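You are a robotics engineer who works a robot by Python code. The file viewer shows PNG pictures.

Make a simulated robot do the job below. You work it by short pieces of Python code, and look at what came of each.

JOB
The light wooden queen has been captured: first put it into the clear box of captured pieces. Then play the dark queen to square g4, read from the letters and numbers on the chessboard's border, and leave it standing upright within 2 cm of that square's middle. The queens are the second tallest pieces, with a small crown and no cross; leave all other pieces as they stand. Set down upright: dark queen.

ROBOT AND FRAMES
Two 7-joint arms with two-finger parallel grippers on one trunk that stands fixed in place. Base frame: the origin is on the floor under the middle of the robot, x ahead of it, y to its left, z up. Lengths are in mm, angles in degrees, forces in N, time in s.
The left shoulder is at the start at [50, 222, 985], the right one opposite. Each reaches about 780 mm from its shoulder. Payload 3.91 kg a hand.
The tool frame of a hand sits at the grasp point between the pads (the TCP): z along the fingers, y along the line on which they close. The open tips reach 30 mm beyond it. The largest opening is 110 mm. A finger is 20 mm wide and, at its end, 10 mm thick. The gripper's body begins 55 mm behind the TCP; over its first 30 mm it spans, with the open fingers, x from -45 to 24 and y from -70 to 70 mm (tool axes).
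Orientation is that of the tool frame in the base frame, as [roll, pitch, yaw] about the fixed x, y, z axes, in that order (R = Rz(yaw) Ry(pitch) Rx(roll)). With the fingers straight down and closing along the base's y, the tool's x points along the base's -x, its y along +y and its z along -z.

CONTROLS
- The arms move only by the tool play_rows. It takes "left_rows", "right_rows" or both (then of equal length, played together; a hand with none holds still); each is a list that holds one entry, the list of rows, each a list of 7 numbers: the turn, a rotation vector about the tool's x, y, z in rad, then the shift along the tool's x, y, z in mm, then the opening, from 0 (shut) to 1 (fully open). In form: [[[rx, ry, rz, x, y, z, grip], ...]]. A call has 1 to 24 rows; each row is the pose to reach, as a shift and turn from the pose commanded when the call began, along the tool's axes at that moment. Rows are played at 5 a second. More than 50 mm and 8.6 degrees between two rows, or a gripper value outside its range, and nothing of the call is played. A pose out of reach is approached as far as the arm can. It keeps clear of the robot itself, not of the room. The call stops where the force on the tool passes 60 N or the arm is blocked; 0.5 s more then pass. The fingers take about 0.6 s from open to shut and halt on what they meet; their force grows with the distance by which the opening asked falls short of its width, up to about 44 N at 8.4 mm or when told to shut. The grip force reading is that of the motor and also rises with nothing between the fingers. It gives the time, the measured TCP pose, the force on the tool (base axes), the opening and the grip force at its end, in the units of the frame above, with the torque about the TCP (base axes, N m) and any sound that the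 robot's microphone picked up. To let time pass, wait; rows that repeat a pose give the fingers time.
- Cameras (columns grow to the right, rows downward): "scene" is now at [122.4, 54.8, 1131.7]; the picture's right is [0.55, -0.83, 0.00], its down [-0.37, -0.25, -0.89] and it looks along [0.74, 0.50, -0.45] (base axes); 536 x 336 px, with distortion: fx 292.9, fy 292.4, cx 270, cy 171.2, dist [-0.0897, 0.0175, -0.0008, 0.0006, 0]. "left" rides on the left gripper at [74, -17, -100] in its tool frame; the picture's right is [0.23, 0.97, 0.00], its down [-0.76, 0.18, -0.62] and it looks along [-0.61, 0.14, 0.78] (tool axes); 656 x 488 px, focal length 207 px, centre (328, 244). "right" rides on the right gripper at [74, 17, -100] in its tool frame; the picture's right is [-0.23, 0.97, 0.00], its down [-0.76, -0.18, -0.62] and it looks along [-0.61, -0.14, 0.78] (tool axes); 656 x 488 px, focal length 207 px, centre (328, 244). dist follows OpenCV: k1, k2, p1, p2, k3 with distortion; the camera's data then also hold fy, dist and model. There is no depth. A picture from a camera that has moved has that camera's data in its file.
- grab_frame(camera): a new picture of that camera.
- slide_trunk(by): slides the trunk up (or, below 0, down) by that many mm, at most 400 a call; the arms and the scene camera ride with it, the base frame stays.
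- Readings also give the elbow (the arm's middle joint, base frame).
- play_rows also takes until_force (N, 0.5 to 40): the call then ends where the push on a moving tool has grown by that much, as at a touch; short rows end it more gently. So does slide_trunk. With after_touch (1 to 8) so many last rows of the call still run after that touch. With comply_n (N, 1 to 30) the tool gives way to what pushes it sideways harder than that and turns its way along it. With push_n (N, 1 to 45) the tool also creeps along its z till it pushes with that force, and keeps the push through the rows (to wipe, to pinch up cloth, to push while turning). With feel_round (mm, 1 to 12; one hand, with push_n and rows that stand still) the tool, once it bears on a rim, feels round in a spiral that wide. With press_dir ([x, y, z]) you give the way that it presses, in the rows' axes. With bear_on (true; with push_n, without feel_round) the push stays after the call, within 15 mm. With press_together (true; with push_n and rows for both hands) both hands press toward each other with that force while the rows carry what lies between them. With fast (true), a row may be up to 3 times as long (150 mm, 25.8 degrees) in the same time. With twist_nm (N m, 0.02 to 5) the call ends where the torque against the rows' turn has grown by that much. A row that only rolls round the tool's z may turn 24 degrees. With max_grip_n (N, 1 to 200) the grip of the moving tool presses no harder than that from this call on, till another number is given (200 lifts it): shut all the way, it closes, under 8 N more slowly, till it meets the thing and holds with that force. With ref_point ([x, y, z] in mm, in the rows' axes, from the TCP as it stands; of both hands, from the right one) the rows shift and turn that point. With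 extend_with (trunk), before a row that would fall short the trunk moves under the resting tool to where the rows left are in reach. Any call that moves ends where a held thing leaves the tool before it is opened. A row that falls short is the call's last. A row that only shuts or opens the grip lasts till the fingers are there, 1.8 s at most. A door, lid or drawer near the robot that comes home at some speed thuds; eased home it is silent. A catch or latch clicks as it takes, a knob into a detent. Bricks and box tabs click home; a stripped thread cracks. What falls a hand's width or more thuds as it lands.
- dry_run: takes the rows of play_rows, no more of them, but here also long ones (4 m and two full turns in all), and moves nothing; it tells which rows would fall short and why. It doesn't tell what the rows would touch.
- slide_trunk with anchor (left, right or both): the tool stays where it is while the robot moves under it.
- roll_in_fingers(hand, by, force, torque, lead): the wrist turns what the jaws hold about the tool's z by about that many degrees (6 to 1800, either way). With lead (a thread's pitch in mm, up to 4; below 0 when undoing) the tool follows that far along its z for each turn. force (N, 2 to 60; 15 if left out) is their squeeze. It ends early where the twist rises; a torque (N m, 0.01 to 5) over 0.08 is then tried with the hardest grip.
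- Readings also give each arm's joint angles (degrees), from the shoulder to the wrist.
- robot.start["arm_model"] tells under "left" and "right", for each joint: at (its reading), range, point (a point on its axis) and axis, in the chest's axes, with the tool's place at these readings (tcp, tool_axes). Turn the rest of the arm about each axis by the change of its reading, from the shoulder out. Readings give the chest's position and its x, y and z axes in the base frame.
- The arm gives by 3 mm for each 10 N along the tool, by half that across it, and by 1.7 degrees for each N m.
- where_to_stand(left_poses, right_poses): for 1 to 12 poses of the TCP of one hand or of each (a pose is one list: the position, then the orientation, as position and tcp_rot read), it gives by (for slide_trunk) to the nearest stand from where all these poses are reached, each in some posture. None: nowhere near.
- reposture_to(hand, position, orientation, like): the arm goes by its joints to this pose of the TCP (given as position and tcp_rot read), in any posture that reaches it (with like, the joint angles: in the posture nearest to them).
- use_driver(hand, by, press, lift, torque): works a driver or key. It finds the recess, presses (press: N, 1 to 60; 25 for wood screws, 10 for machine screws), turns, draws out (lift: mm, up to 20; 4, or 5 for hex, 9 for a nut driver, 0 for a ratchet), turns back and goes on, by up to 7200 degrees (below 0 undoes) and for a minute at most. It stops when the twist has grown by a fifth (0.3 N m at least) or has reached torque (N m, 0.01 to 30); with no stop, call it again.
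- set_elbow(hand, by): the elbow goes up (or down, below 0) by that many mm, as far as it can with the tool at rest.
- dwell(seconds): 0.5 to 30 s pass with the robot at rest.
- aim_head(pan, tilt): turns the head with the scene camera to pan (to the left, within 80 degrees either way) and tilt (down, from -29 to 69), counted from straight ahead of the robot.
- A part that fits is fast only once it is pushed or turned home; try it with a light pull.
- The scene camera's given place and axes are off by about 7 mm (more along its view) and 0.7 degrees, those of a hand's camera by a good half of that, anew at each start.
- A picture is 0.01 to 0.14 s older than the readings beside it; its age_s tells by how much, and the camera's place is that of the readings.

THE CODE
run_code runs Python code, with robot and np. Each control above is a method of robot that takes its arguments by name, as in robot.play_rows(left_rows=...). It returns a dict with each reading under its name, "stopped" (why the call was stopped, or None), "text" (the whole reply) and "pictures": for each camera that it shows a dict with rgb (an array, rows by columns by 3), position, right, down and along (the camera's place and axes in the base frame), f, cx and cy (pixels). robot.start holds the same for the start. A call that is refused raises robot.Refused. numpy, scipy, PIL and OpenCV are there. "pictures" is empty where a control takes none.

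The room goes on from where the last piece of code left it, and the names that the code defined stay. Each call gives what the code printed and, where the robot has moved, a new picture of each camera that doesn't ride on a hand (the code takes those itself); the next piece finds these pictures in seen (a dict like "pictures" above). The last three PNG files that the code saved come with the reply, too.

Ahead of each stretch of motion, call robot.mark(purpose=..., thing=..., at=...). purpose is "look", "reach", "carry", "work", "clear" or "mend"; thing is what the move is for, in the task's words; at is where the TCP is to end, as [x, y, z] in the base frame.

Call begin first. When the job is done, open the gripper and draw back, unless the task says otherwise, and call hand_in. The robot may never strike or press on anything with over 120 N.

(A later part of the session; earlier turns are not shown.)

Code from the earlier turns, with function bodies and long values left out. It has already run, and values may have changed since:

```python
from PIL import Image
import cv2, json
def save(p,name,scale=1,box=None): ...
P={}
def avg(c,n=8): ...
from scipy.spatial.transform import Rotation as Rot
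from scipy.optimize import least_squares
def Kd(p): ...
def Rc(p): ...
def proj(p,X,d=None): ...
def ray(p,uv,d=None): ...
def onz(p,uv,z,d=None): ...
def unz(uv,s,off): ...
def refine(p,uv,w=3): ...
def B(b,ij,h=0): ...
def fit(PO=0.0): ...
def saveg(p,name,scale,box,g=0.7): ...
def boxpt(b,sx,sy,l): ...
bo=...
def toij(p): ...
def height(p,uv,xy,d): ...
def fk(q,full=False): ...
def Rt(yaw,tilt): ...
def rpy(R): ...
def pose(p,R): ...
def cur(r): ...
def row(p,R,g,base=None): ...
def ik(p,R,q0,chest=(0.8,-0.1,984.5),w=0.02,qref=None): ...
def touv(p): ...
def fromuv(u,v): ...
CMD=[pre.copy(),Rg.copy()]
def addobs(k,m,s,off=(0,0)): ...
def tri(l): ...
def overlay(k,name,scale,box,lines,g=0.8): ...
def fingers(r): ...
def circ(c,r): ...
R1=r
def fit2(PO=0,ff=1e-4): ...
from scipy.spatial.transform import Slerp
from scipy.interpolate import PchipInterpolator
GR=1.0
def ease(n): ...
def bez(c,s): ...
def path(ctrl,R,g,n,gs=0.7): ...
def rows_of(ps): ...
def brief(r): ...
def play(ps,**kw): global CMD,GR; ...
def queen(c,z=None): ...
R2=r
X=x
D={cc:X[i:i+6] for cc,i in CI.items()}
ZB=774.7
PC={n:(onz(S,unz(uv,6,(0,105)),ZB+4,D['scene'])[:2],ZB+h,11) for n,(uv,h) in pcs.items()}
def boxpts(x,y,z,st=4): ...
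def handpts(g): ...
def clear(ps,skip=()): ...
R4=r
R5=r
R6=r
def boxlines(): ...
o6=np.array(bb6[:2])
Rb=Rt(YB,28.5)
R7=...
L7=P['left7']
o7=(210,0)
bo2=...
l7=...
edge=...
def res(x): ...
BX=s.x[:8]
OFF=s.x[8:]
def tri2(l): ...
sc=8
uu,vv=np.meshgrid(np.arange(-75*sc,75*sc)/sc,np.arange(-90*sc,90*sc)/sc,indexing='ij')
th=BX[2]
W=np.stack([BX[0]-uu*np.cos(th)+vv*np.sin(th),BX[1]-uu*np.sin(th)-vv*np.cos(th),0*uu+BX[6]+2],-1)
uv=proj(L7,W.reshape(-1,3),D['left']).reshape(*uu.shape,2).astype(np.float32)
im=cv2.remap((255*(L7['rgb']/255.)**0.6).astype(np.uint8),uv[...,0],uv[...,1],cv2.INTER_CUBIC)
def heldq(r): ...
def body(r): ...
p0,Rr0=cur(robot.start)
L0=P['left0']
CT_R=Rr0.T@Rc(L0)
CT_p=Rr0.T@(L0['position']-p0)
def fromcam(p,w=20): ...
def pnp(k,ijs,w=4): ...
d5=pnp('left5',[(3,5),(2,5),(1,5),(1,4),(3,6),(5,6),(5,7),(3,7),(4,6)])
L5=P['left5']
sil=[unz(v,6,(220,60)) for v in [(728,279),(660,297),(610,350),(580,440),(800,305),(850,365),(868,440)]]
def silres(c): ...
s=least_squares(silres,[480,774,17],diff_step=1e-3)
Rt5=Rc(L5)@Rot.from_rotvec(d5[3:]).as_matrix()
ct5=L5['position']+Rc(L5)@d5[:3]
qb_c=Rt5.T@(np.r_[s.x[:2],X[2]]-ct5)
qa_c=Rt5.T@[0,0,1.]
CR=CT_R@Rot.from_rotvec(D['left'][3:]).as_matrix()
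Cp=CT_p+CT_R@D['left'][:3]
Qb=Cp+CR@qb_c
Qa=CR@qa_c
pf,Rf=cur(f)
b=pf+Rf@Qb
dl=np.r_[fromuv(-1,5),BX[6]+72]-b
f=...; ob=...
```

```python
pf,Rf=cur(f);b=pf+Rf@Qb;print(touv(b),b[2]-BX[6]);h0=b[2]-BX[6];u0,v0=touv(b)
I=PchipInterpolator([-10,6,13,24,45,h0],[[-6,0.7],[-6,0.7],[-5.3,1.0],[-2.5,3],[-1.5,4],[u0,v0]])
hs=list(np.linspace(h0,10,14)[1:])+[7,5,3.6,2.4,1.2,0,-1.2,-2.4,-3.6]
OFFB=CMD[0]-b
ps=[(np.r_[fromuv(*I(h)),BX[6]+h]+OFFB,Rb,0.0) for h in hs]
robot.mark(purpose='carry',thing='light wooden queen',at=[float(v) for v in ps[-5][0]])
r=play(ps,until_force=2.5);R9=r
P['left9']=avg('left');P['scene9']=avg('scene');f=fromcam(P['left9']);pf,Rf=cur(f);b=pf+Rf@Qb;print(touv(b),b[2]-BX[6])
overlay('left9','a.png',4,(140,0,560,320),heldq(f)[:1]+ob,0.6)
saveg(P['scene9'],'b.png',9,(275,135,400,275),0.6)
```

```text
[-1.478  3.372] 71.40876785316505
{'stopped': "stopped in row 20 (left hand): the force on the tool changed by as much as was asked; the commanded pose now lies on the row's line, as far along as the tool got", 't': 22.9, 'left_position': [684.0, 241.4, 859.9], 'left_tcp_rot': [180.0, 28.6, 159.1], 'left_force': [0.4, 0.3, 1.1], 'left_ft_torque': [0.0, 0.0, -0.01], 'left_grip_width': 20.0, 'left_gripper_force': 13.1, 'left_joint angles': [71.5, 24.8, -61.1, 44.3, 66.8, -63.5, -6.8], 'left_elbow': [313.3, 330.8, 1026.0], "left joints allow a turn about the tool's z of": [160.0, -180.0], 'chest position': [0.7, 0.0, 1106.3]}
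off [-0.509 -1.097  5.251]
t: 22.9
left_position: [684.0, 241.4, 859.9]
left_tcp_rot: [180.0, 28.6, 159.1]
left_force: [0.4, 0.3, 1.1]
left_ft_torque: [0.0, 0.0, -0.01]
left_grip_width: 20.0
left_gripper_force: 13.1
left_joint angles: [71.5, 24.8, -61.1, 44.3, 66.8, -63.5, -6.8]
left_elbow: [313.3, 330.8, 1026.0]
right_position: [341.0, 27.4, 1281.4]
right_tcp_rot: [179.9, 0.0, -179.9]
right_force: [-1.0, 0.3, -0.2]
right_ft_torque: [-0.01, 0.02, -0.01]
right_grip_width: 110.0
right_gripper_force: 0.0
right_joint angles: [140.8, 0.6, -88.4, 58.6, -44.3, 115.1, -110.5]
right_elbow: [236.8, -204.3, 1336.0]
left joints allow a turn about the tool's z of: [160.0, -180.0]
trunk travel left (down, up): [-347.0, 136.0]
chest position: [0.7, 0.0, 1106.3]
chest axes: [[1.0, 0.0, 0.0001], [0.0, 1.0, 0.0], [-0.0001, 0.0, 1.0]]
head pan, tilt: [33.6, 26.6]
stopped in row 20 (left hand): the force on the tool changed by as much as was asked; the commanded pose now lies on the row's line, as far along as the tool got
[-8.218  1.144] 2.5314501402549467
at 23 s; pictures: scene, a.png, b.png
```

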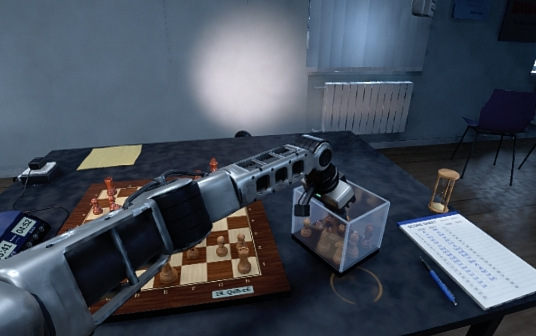

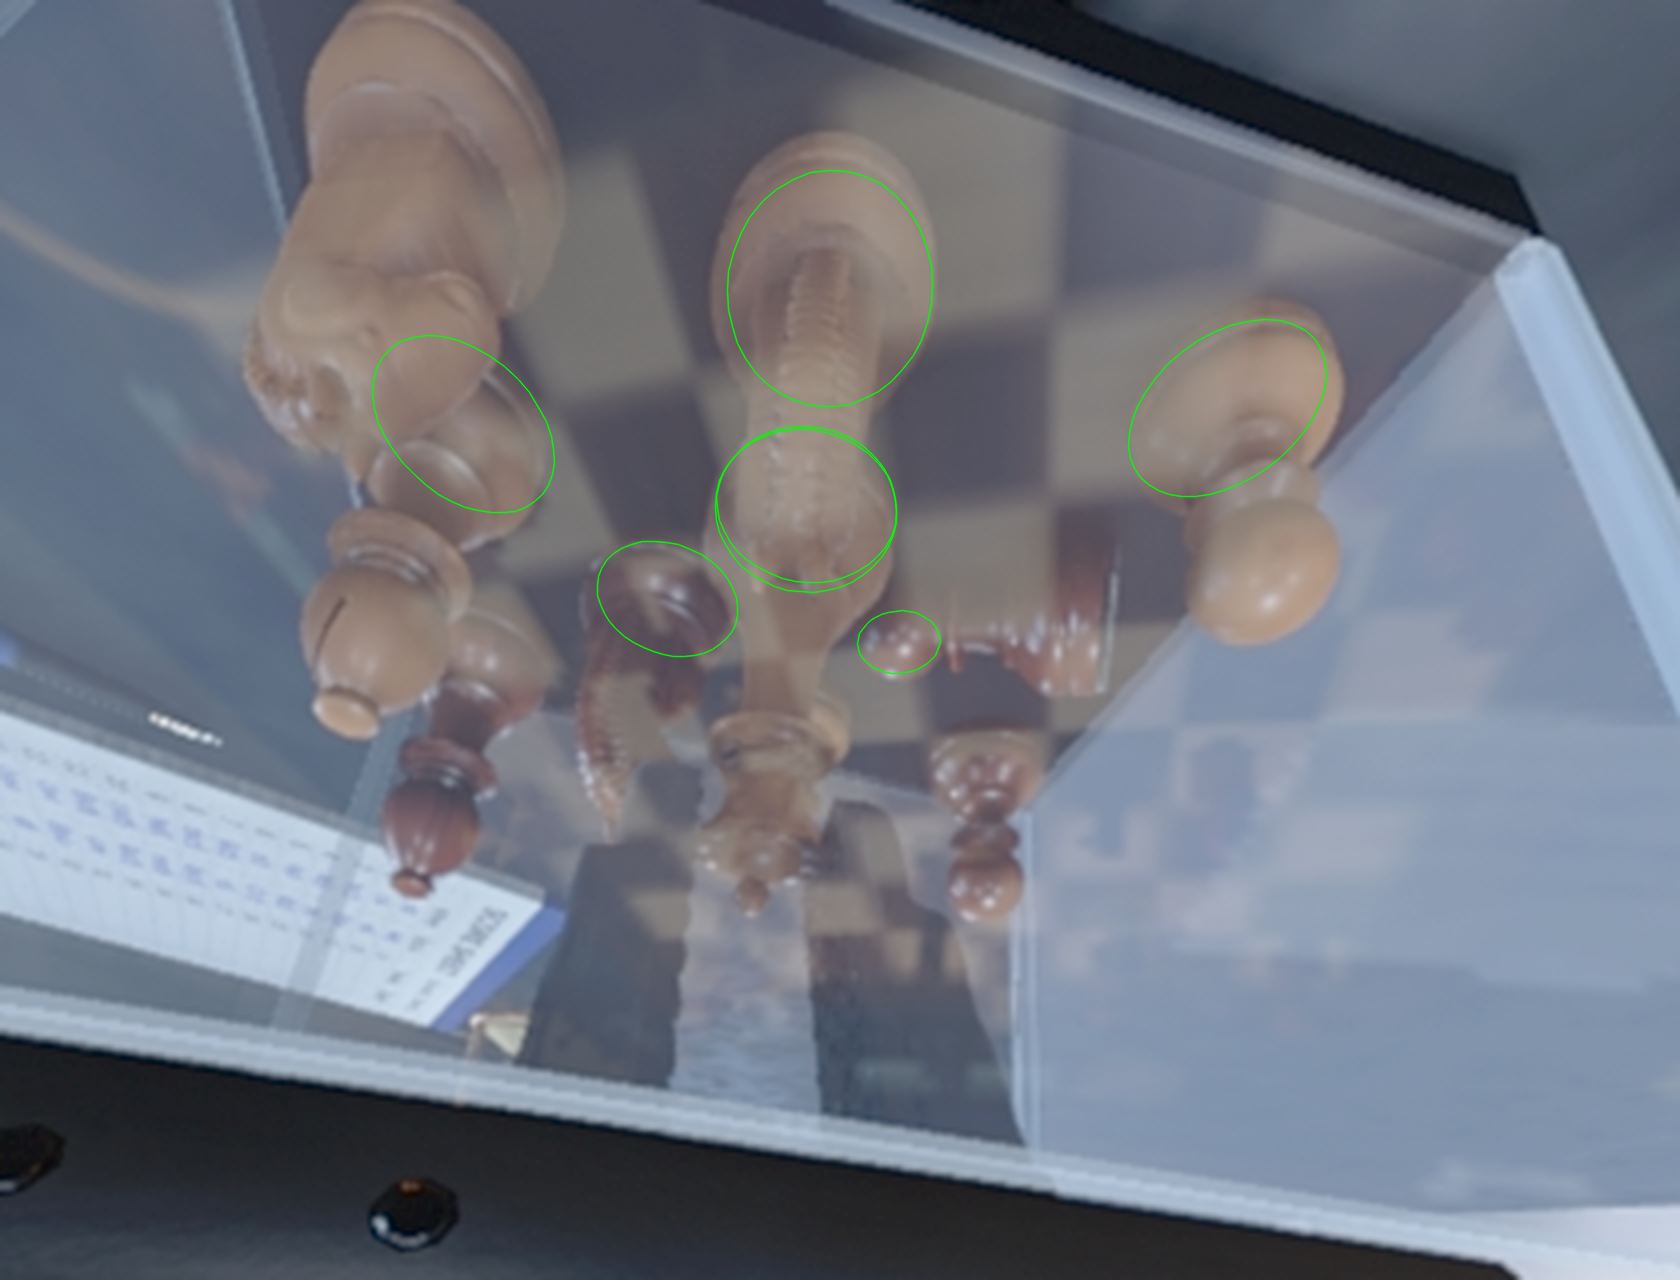

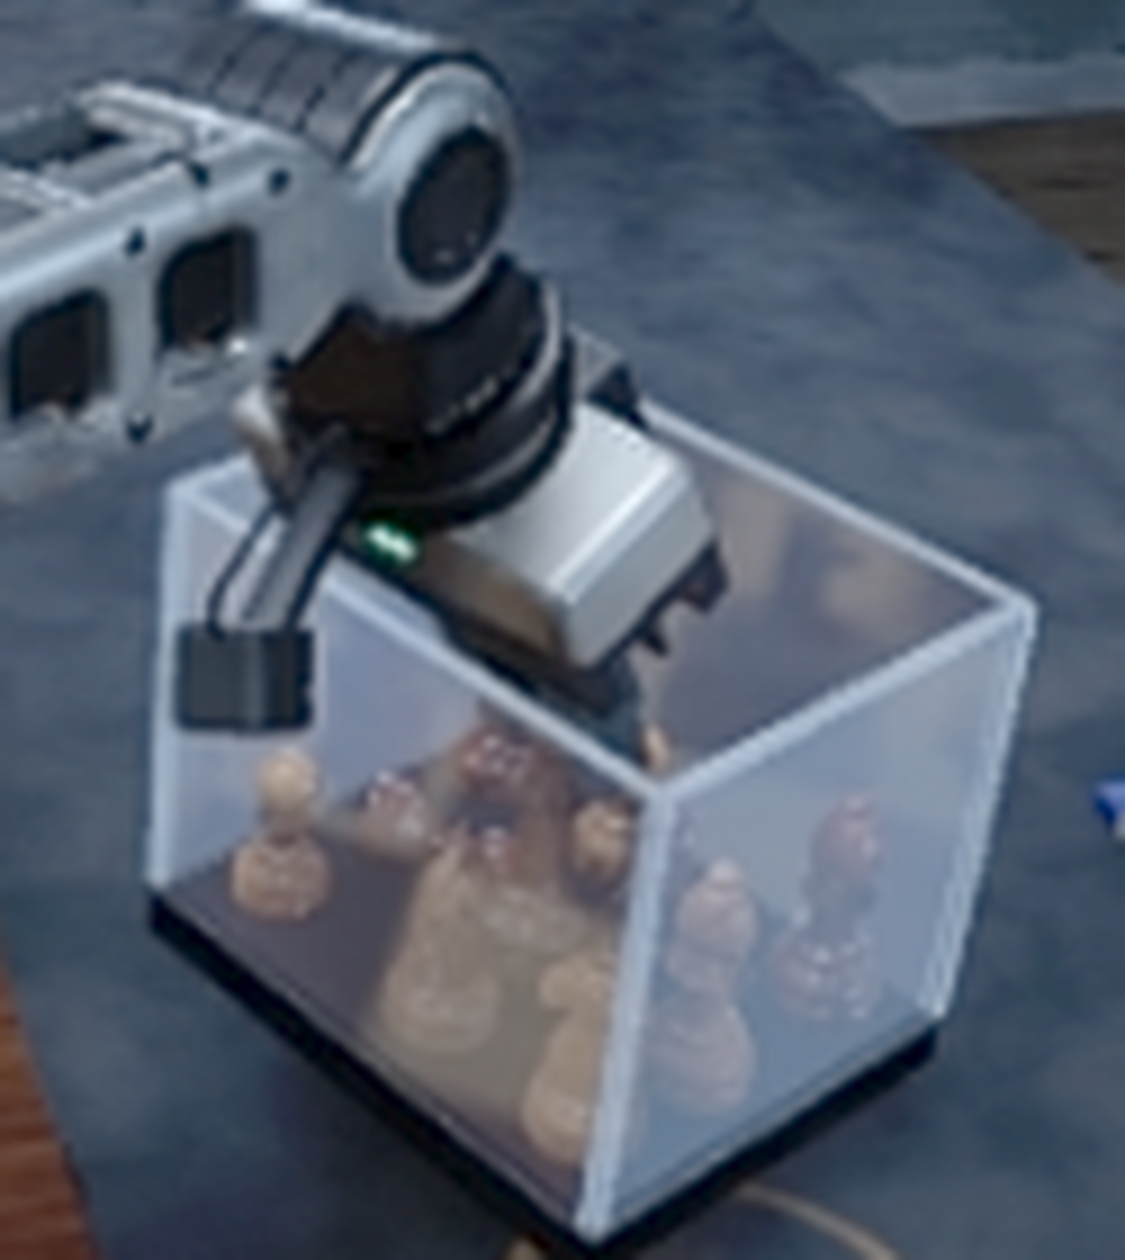

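```python
robot.mark(purpose='clear',thing='light wooden queen',at=[float(v) for v in CMD[0]+[0,0,100]])
r=play([(CMD[0].copy(),CMD[1].copy(),0.31)]);R10=r
P['left10']=avg('left');P['scene10']=avg('scene')
overlay('left10','a.png',4,(140,0,560,320),ob,0.6)
DQ=np.array([415.7,703.9,ZB]);G4=B(X,[6.5,3.5])[0];G4[2]=ZB;print(G4)
PC.pop('LQ')
Rd=Rt(48,18);pd=DQ+[0,0,59]-Rd@[0,0,12];pred=pd-70*Rd[:,2]
def spline(wp,n,R,g,r0=0.0,r1=1.0):
    wp=np.array([CMD[0]]+list(wp),float);d=np.r_[0,np.cumsum(np.linalg.norm(np.diff(wp,axis=0),axis=1)**0.8)];d/=d[-1]
    I=PchipInterpolator(d,wp);sl=Slerp([0,1],Rot.from_matrix([CMD[1],R]));o=[]
    t=np.arange(1,n+1)/n;ss=0.6*ease(n)+0.4*t
    for s in ss:
        k=np.clip((s-r0)/(r1-r0),0,1);k=k*k*(3-2*k);o.append((I(s),sl(k).as_matrix(),GR+(g-GR)*k))
    return o
c=CMD[0]
ps=spline([c+[0,0,45],c+[-12,6,100],[630,330,990],[500,560,970],pred],24,Rd,0.38,0.17,0.95)
rim=np.vstack([np.linspace(boxpt(BX,*a,2),boxpt(BX,*b,2),40)*1 for a,b in [((-.96,-.97),(-.96,.97)),((-.96,.97),(.96,.97)),((.96,.97),(.96,-.97)),((.96,-.97),(-.96,-.97))]])
from scipy.spatial import cKDTree
kt=cKDTree(rim)
print([round(kt.query(handpts(g)@R.T+p)[0].min()) for p,R,g in [(CMD[0],CMD[1],GR)]+ps[:14]])
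print([round(np.linalg.norm(a[0]-b[0])) for a,b in zip([CMD]+ps,ps)],max(np.degrees(Rot.from_matrix(a[1].T@b[1]).magnitude()) for a,b in zip(ps,ps[1:])))
print(clear(ps+[(pd,Rd,0.38)]),robot.dry_run(left_rows=rows_of(ps))['text'])
```

```text
{'stopped': None, 't': 23.4, 'left_position': [684.0, 241.3, 859.9], 'left_tcp_rot': [180.0, 28.6, 159.1], 'left_force': [-1.1, -1.0, -0.3], 'left_mean force': [-0.17, 0.08, -0.33], 'left_ft_torque': [-0.05, 0.02, 0.01], 'left_grip_width': 34.0, 'left_gripper_force': 0.1, 'left_joint angles': [71.5, 24.8, -61.1, 44.4, 66.7, -63.5, -6.8], 'left_elbow': [313.3, 330.8, 1026.0], "left joints allow a turn about the tool's z of": [160.0, -180.0], 'chest position': [0.8, 0.0, 1106.3]}
off [ 0.  -0.1  0. ]
[573.936 520.091 774.7  ]
[7, 12, 20, 33, 45, 50, 57, 55, 52, 56, 62, 73, 90, 121, 158]
[10, 12, 15, 18, 23, 22, 18, 29, 36, 35, 37, 40, 42, 41, 40, 36, 32, 30, 28, 25, 22, 19, 16, 13] 7.40972593677548
[('DQ', 9.9), ('Bd3', 53.2), ('Pb2', 75.6), ('pd6', 75.9), ('pb6', 81.0)] every row is in reach
at 23 s; pictures: scene, a.png
```

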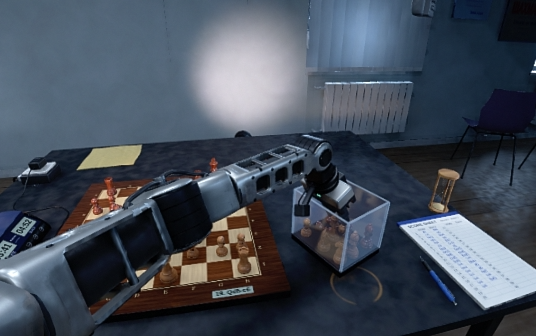

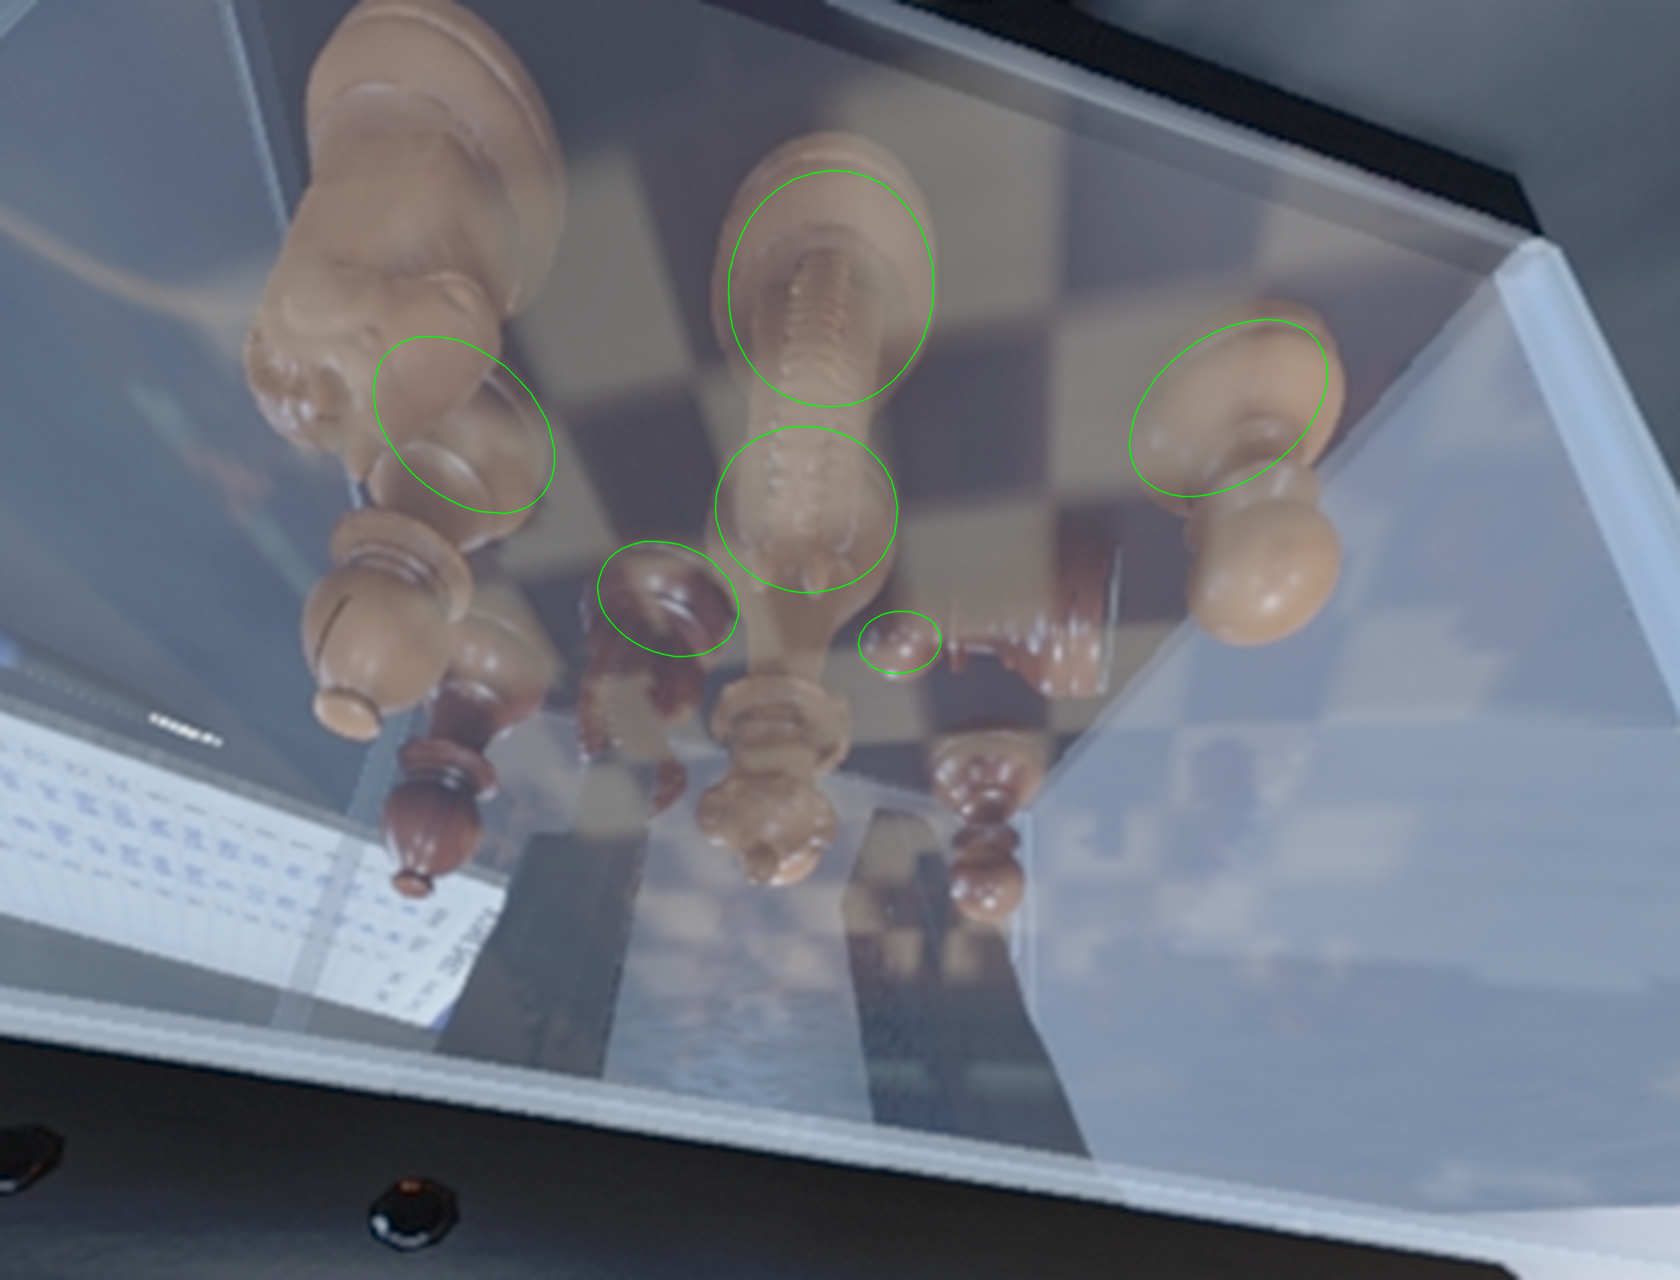

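```python
c=CMD[0].copy()
r=play(path([c+[0,0,60],c+[-8,6,100]],CMD[1],0.31,5))
ps=spline([[630,335,985],[500,560,965],pred],18,Rd,0.40,0.0,0.95)
print([round(kt.query(handpts(g)@R.T+p)[0].min()) for p,R,g in ps[:8]],max(np.linalg.norm(a[0]-b[0]) for a,b in zip([CMD]+ps,ps)),max(np.degrees(Rot.from_matrix(a[1].T@b[1]).magnitude()) for a,b in zip(ps,ps[1:])),clear(ps))
if max(np.degrees(Rot.from_matrix(a[1].T@b[1]).magnitude()) for a,b in zip(ps,ps[1:]))>8.4: ps=spline([[630,335,985],[500,560,965],pred],20,Rd,0.40,0.0,0.95)
if not r['stopped']:
    robot.mark(purpose='reach',thing='dark queen',at=[float(v) for v in pd])
    r=play(ps);R11=r
    P['left11']=avg('left');P['scene11']=avg('scene')
    overlay('left11','a.png',4,(140,0,540,280),queen(DQ,ZB),0.8)
    saveg(P['scene11'],'b.png',10,(280,160,400,280),0.6)
```

```text
{'stopped': None, 't': 24.7, 'left_position': [677.4, 248.3, 959.7], 'left_tcp_rot': [180.0, 28.6, 159.1], 'left_force': [-0.7, 0.5, -0.2], 'left_ft_torque': [0.03, -0.02, -0.02], 'left_grip_width': 34.0, 'left_gripper_force': 0.1, 'left_joint angles': [79.3, 28.0, -58.4, 50.9, 67.2, -75.3, -3.7], 'left_elbow': [317.9, 345.4, 1061.3], "left joints allow a turn about the tool's z of": [170.0, -180.0], 'chest position': [0.8, 0.0, 1106.3]}
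off [ 1.4  0.9 -0.2]
[53, 49, 48, 50, 55, 65, 79, 108] 44.378723233631774 8.146282653090694 [('DQ', 32.8), ('Bd3', 64.1), ('bf3', 89.4), ('Pe3', 94.4), ('Pb2', 103.7)]
{'stopped': None, 't': 28.7, 'left_position': [399.0, 686.7, 913.2], 'left_tcp_rot': [180.0, 18.1, -131.9], 'left_force': [-0.5, 0.9, 0.2], 'left_ft_torque': [0.02, 0.02, -0.01], 'left_grip_width': 43.0, 'left_gripper_force': 0.0, 'left_joint angles': [59.1, 83.1, -55.7, 62.2, 77.2, -75.4, 27.0], 'left_elbow': [99.4, 516.1, 1086.1], "left joints allow a turn about the tool's z of": [200.0, -140.0], 'chest position': [0.8, 0.1, 1105.8]}
off [0.255 1.631 1.513]
at 29 s; pictures: scene, a.png, b.png
```

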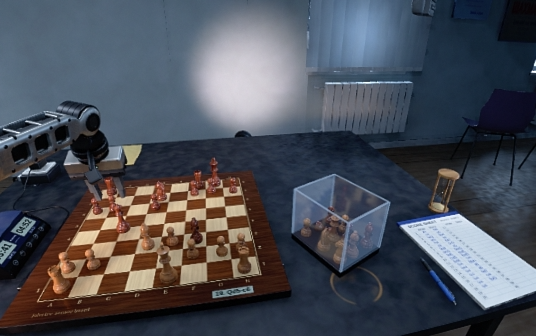

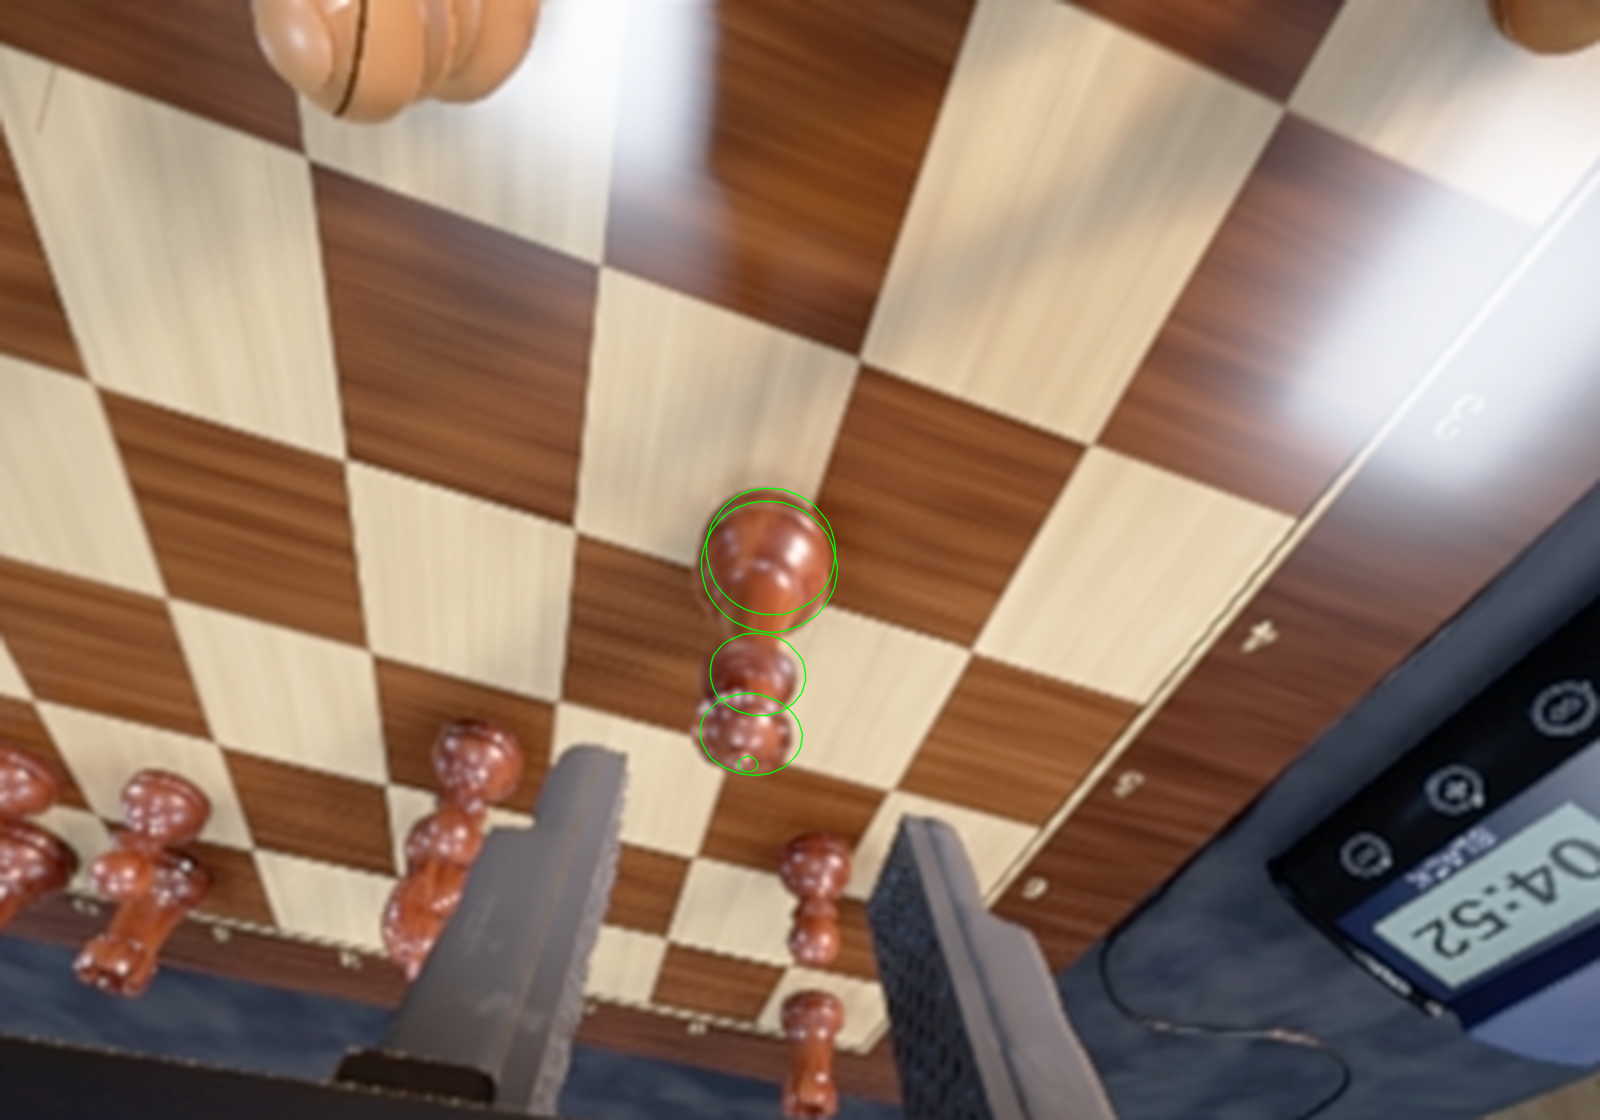

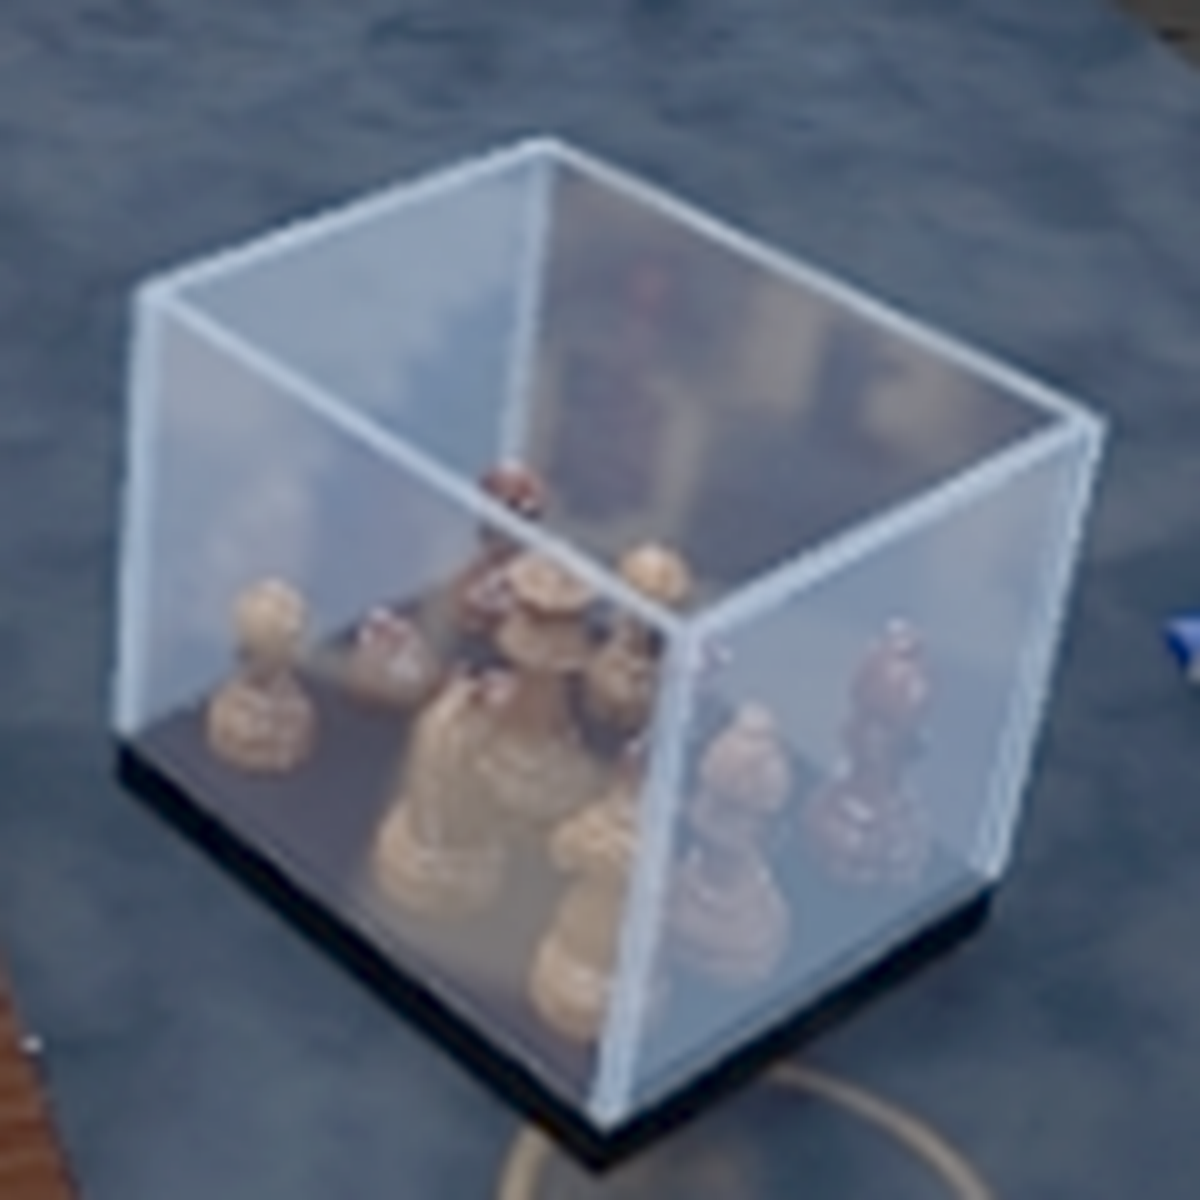

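```python
pf,Rf=cur(fromcam(P['left11']));print(pf,CMD[0])
CMD[0]=(pf+Rd@[0,1.0,0]+cur(R11)[0])/2
r=play(path([pd],Rd,0.33,6));R12=r
P['left12']=avg('left',4);f=fromcam(P['left12'],r['left_grip_width'])
overlay('left12','a.png',6,(220,60,460,290),queen(DQ,ZB)+fingers(f),0.7)
```

```text
[398.107 687.242 912.199] [398.745 685.069 911.687]
{'stopped': None, 't': 30.2, 'left_position': [413.9, 699.7, 843.7], 'left_tcp_rot': [-180.0, 18.0, -131.9], 'left_force': [-0.9, 0.3, -0.5], 'left_ft_torque': [0.01, -0.03, 0.02], 'left_grip_width': 35.9, 'left_gripper_force': 0.0, 'left_joint angles': [54.5, 75.2, -56.9, 49.6, 77.7, -66.6, 22.1], 'left_elbow': [128.7, 504.0, 1061.4], "left joints allow a turn about the tool's z of": [190.0, -150.0], 'chest position': [0.8, 0.0, 1105.8]}
off [ 0.681 -1.444 -1.413]
at 30 s; pictures: scene, a.png
```

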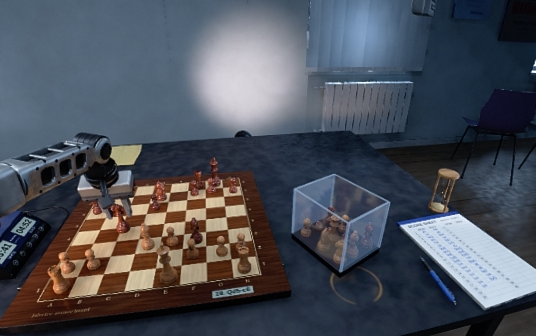

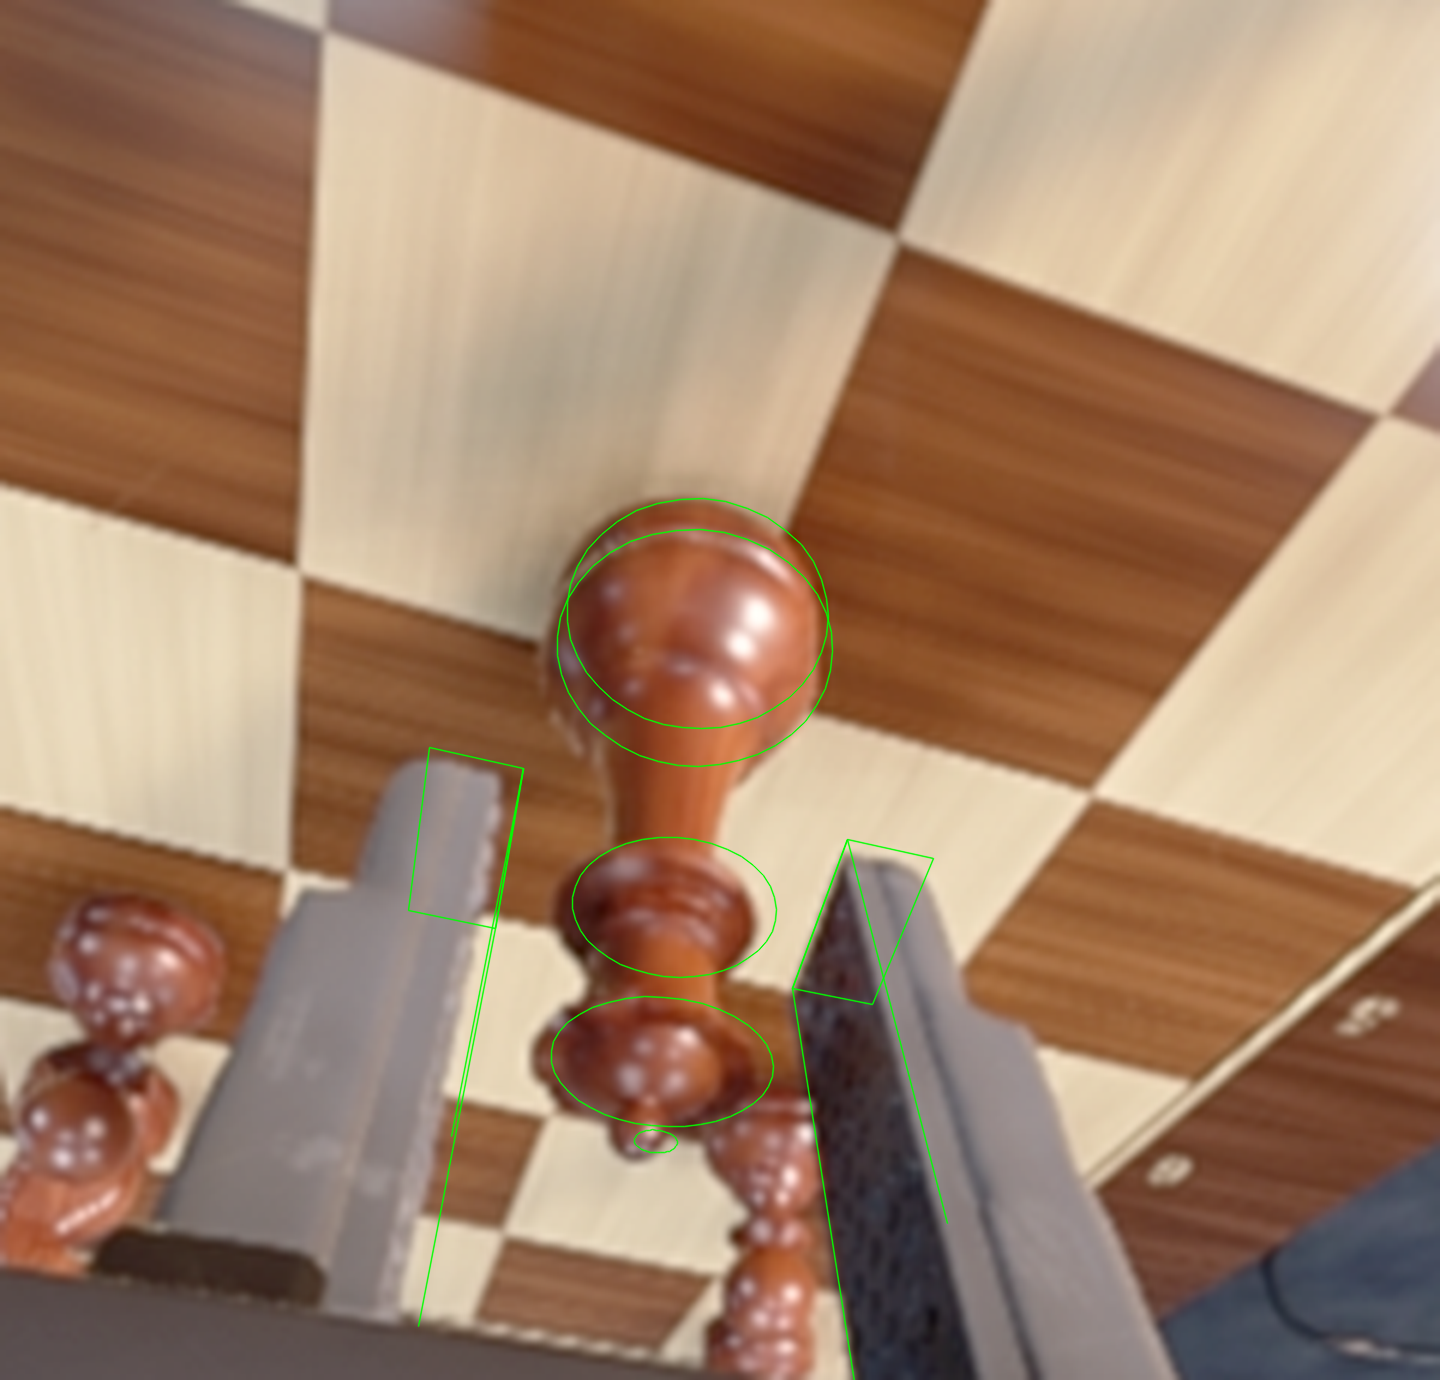

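```python
r=play([(pd,Rd,0.0),(pd,Rd,0.0)],max_grip_n=15);R13=r
P['left13']=avg('left',4);f=fromcam(P['left13'],r['left_grip_width'])
overlay('left13','a.png',6,(220,60,460,290),queen(DQ,ZB),0.7)
if 17<r['left_grip_width']<24 and r['left_gripper_force']>8:
    pf,Rf=cur(f);DQ2=DQ+Rd@[0,-1.4,0];Qb=Rf.T@(DQ2-pf);Qa=Rf.T@[0,0,1.]
    Re=Rt(40,18);pe=G4-Re@(Rd.T@(DQ2-pd))
    ps=path([pd+[0,0,60],pd+[15,-12,65],pe+[-5,5,70],pe+[0,0,45],pe+[0,0,9]],Re,0.0,15)
    print(clear(ps,('DQ',)),max(np.linalg.norm(a[0]-b[0]) for a,b in zip([CMD]+ps,ps)))
    robot.mark(purpose='carry',thing='dark queen',at=[float(v) for v in pe])
    r=play(ps);R14=r
    P['left14']=avg('left');P['scene14']=avg('scene');f=fromcam(P['left14']);pf,Rf=cur(f);print(toij(pf+Rf@Qb),Rf@Qa)
    sq=[B(X,[(6,3),(7,3),(7,4),(6,4),(6,3)])]
    overlay('left14','b.png',3,(60,0,600,330),heldq(f)+sq+[circ(G4,16.5)],0.7)
```

```text
{'stopped': None, 't': 32.0, 'left_position': [413.8, 699.7, 843.9], 'left_tcp_rot': [-179.9, 18.0, -131.9], 'left_force': [0.2, 0.5, 0.3], 'left_mean force': [0.15, -0.17, -0.01], 'left_ft_torque': [-0.05, -0.02, -0.02], 'left_grip_width': 20.3, 'left_gripper_force': 11.9, 'left_joint angles': [54.5, 75.3, -56.9, 49.7, 77.7, -66.6, 22.1], 'left_elbow': [128.7, 504.0, 1061.4], "left joints allow a turn about the tool's z of": [190.0, -150.0], 'chest position': [0.8, 0.0, 1105.8]}
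off [ 0.581 -1.444 -1.213]
[('bf3', 38.6), ('Bd3', 54.1), ('Pe3', 66.8), ('Pb2', 76.5), ('Pg2', 78.1)] 45.16834657528049
{'stopped': None, 't': 35.3, 'left_position': [569.7, 517.8, 852.8], 'left_tcp_rot': [179.6, 18.1, -139.8], 'left_force': [0.3, -0.7, 1.2], 'left_ft_torque': [-0.02, 0.01, -0.02], 'left_grip_width': 20.3, 'left_gripper_force': 12.3, 'left_joint angles': [67.4, 50.8, -59.7, 50.9, 60.1, -76.3, 37.9], 'left_elbow': [241.9, 442.9, 1036.6], "left joints allow a turn about the tool's z of": [210.0, -140.0], 'chest position': [-0.5, 0.2, 1104.2]}
off [-0.495 -0.98  -1.313]
[6.492 3.508 9.21 ] [-0.    -0.003  1.   ]
at 35 s; pictures: scene, a.png, b.png
```

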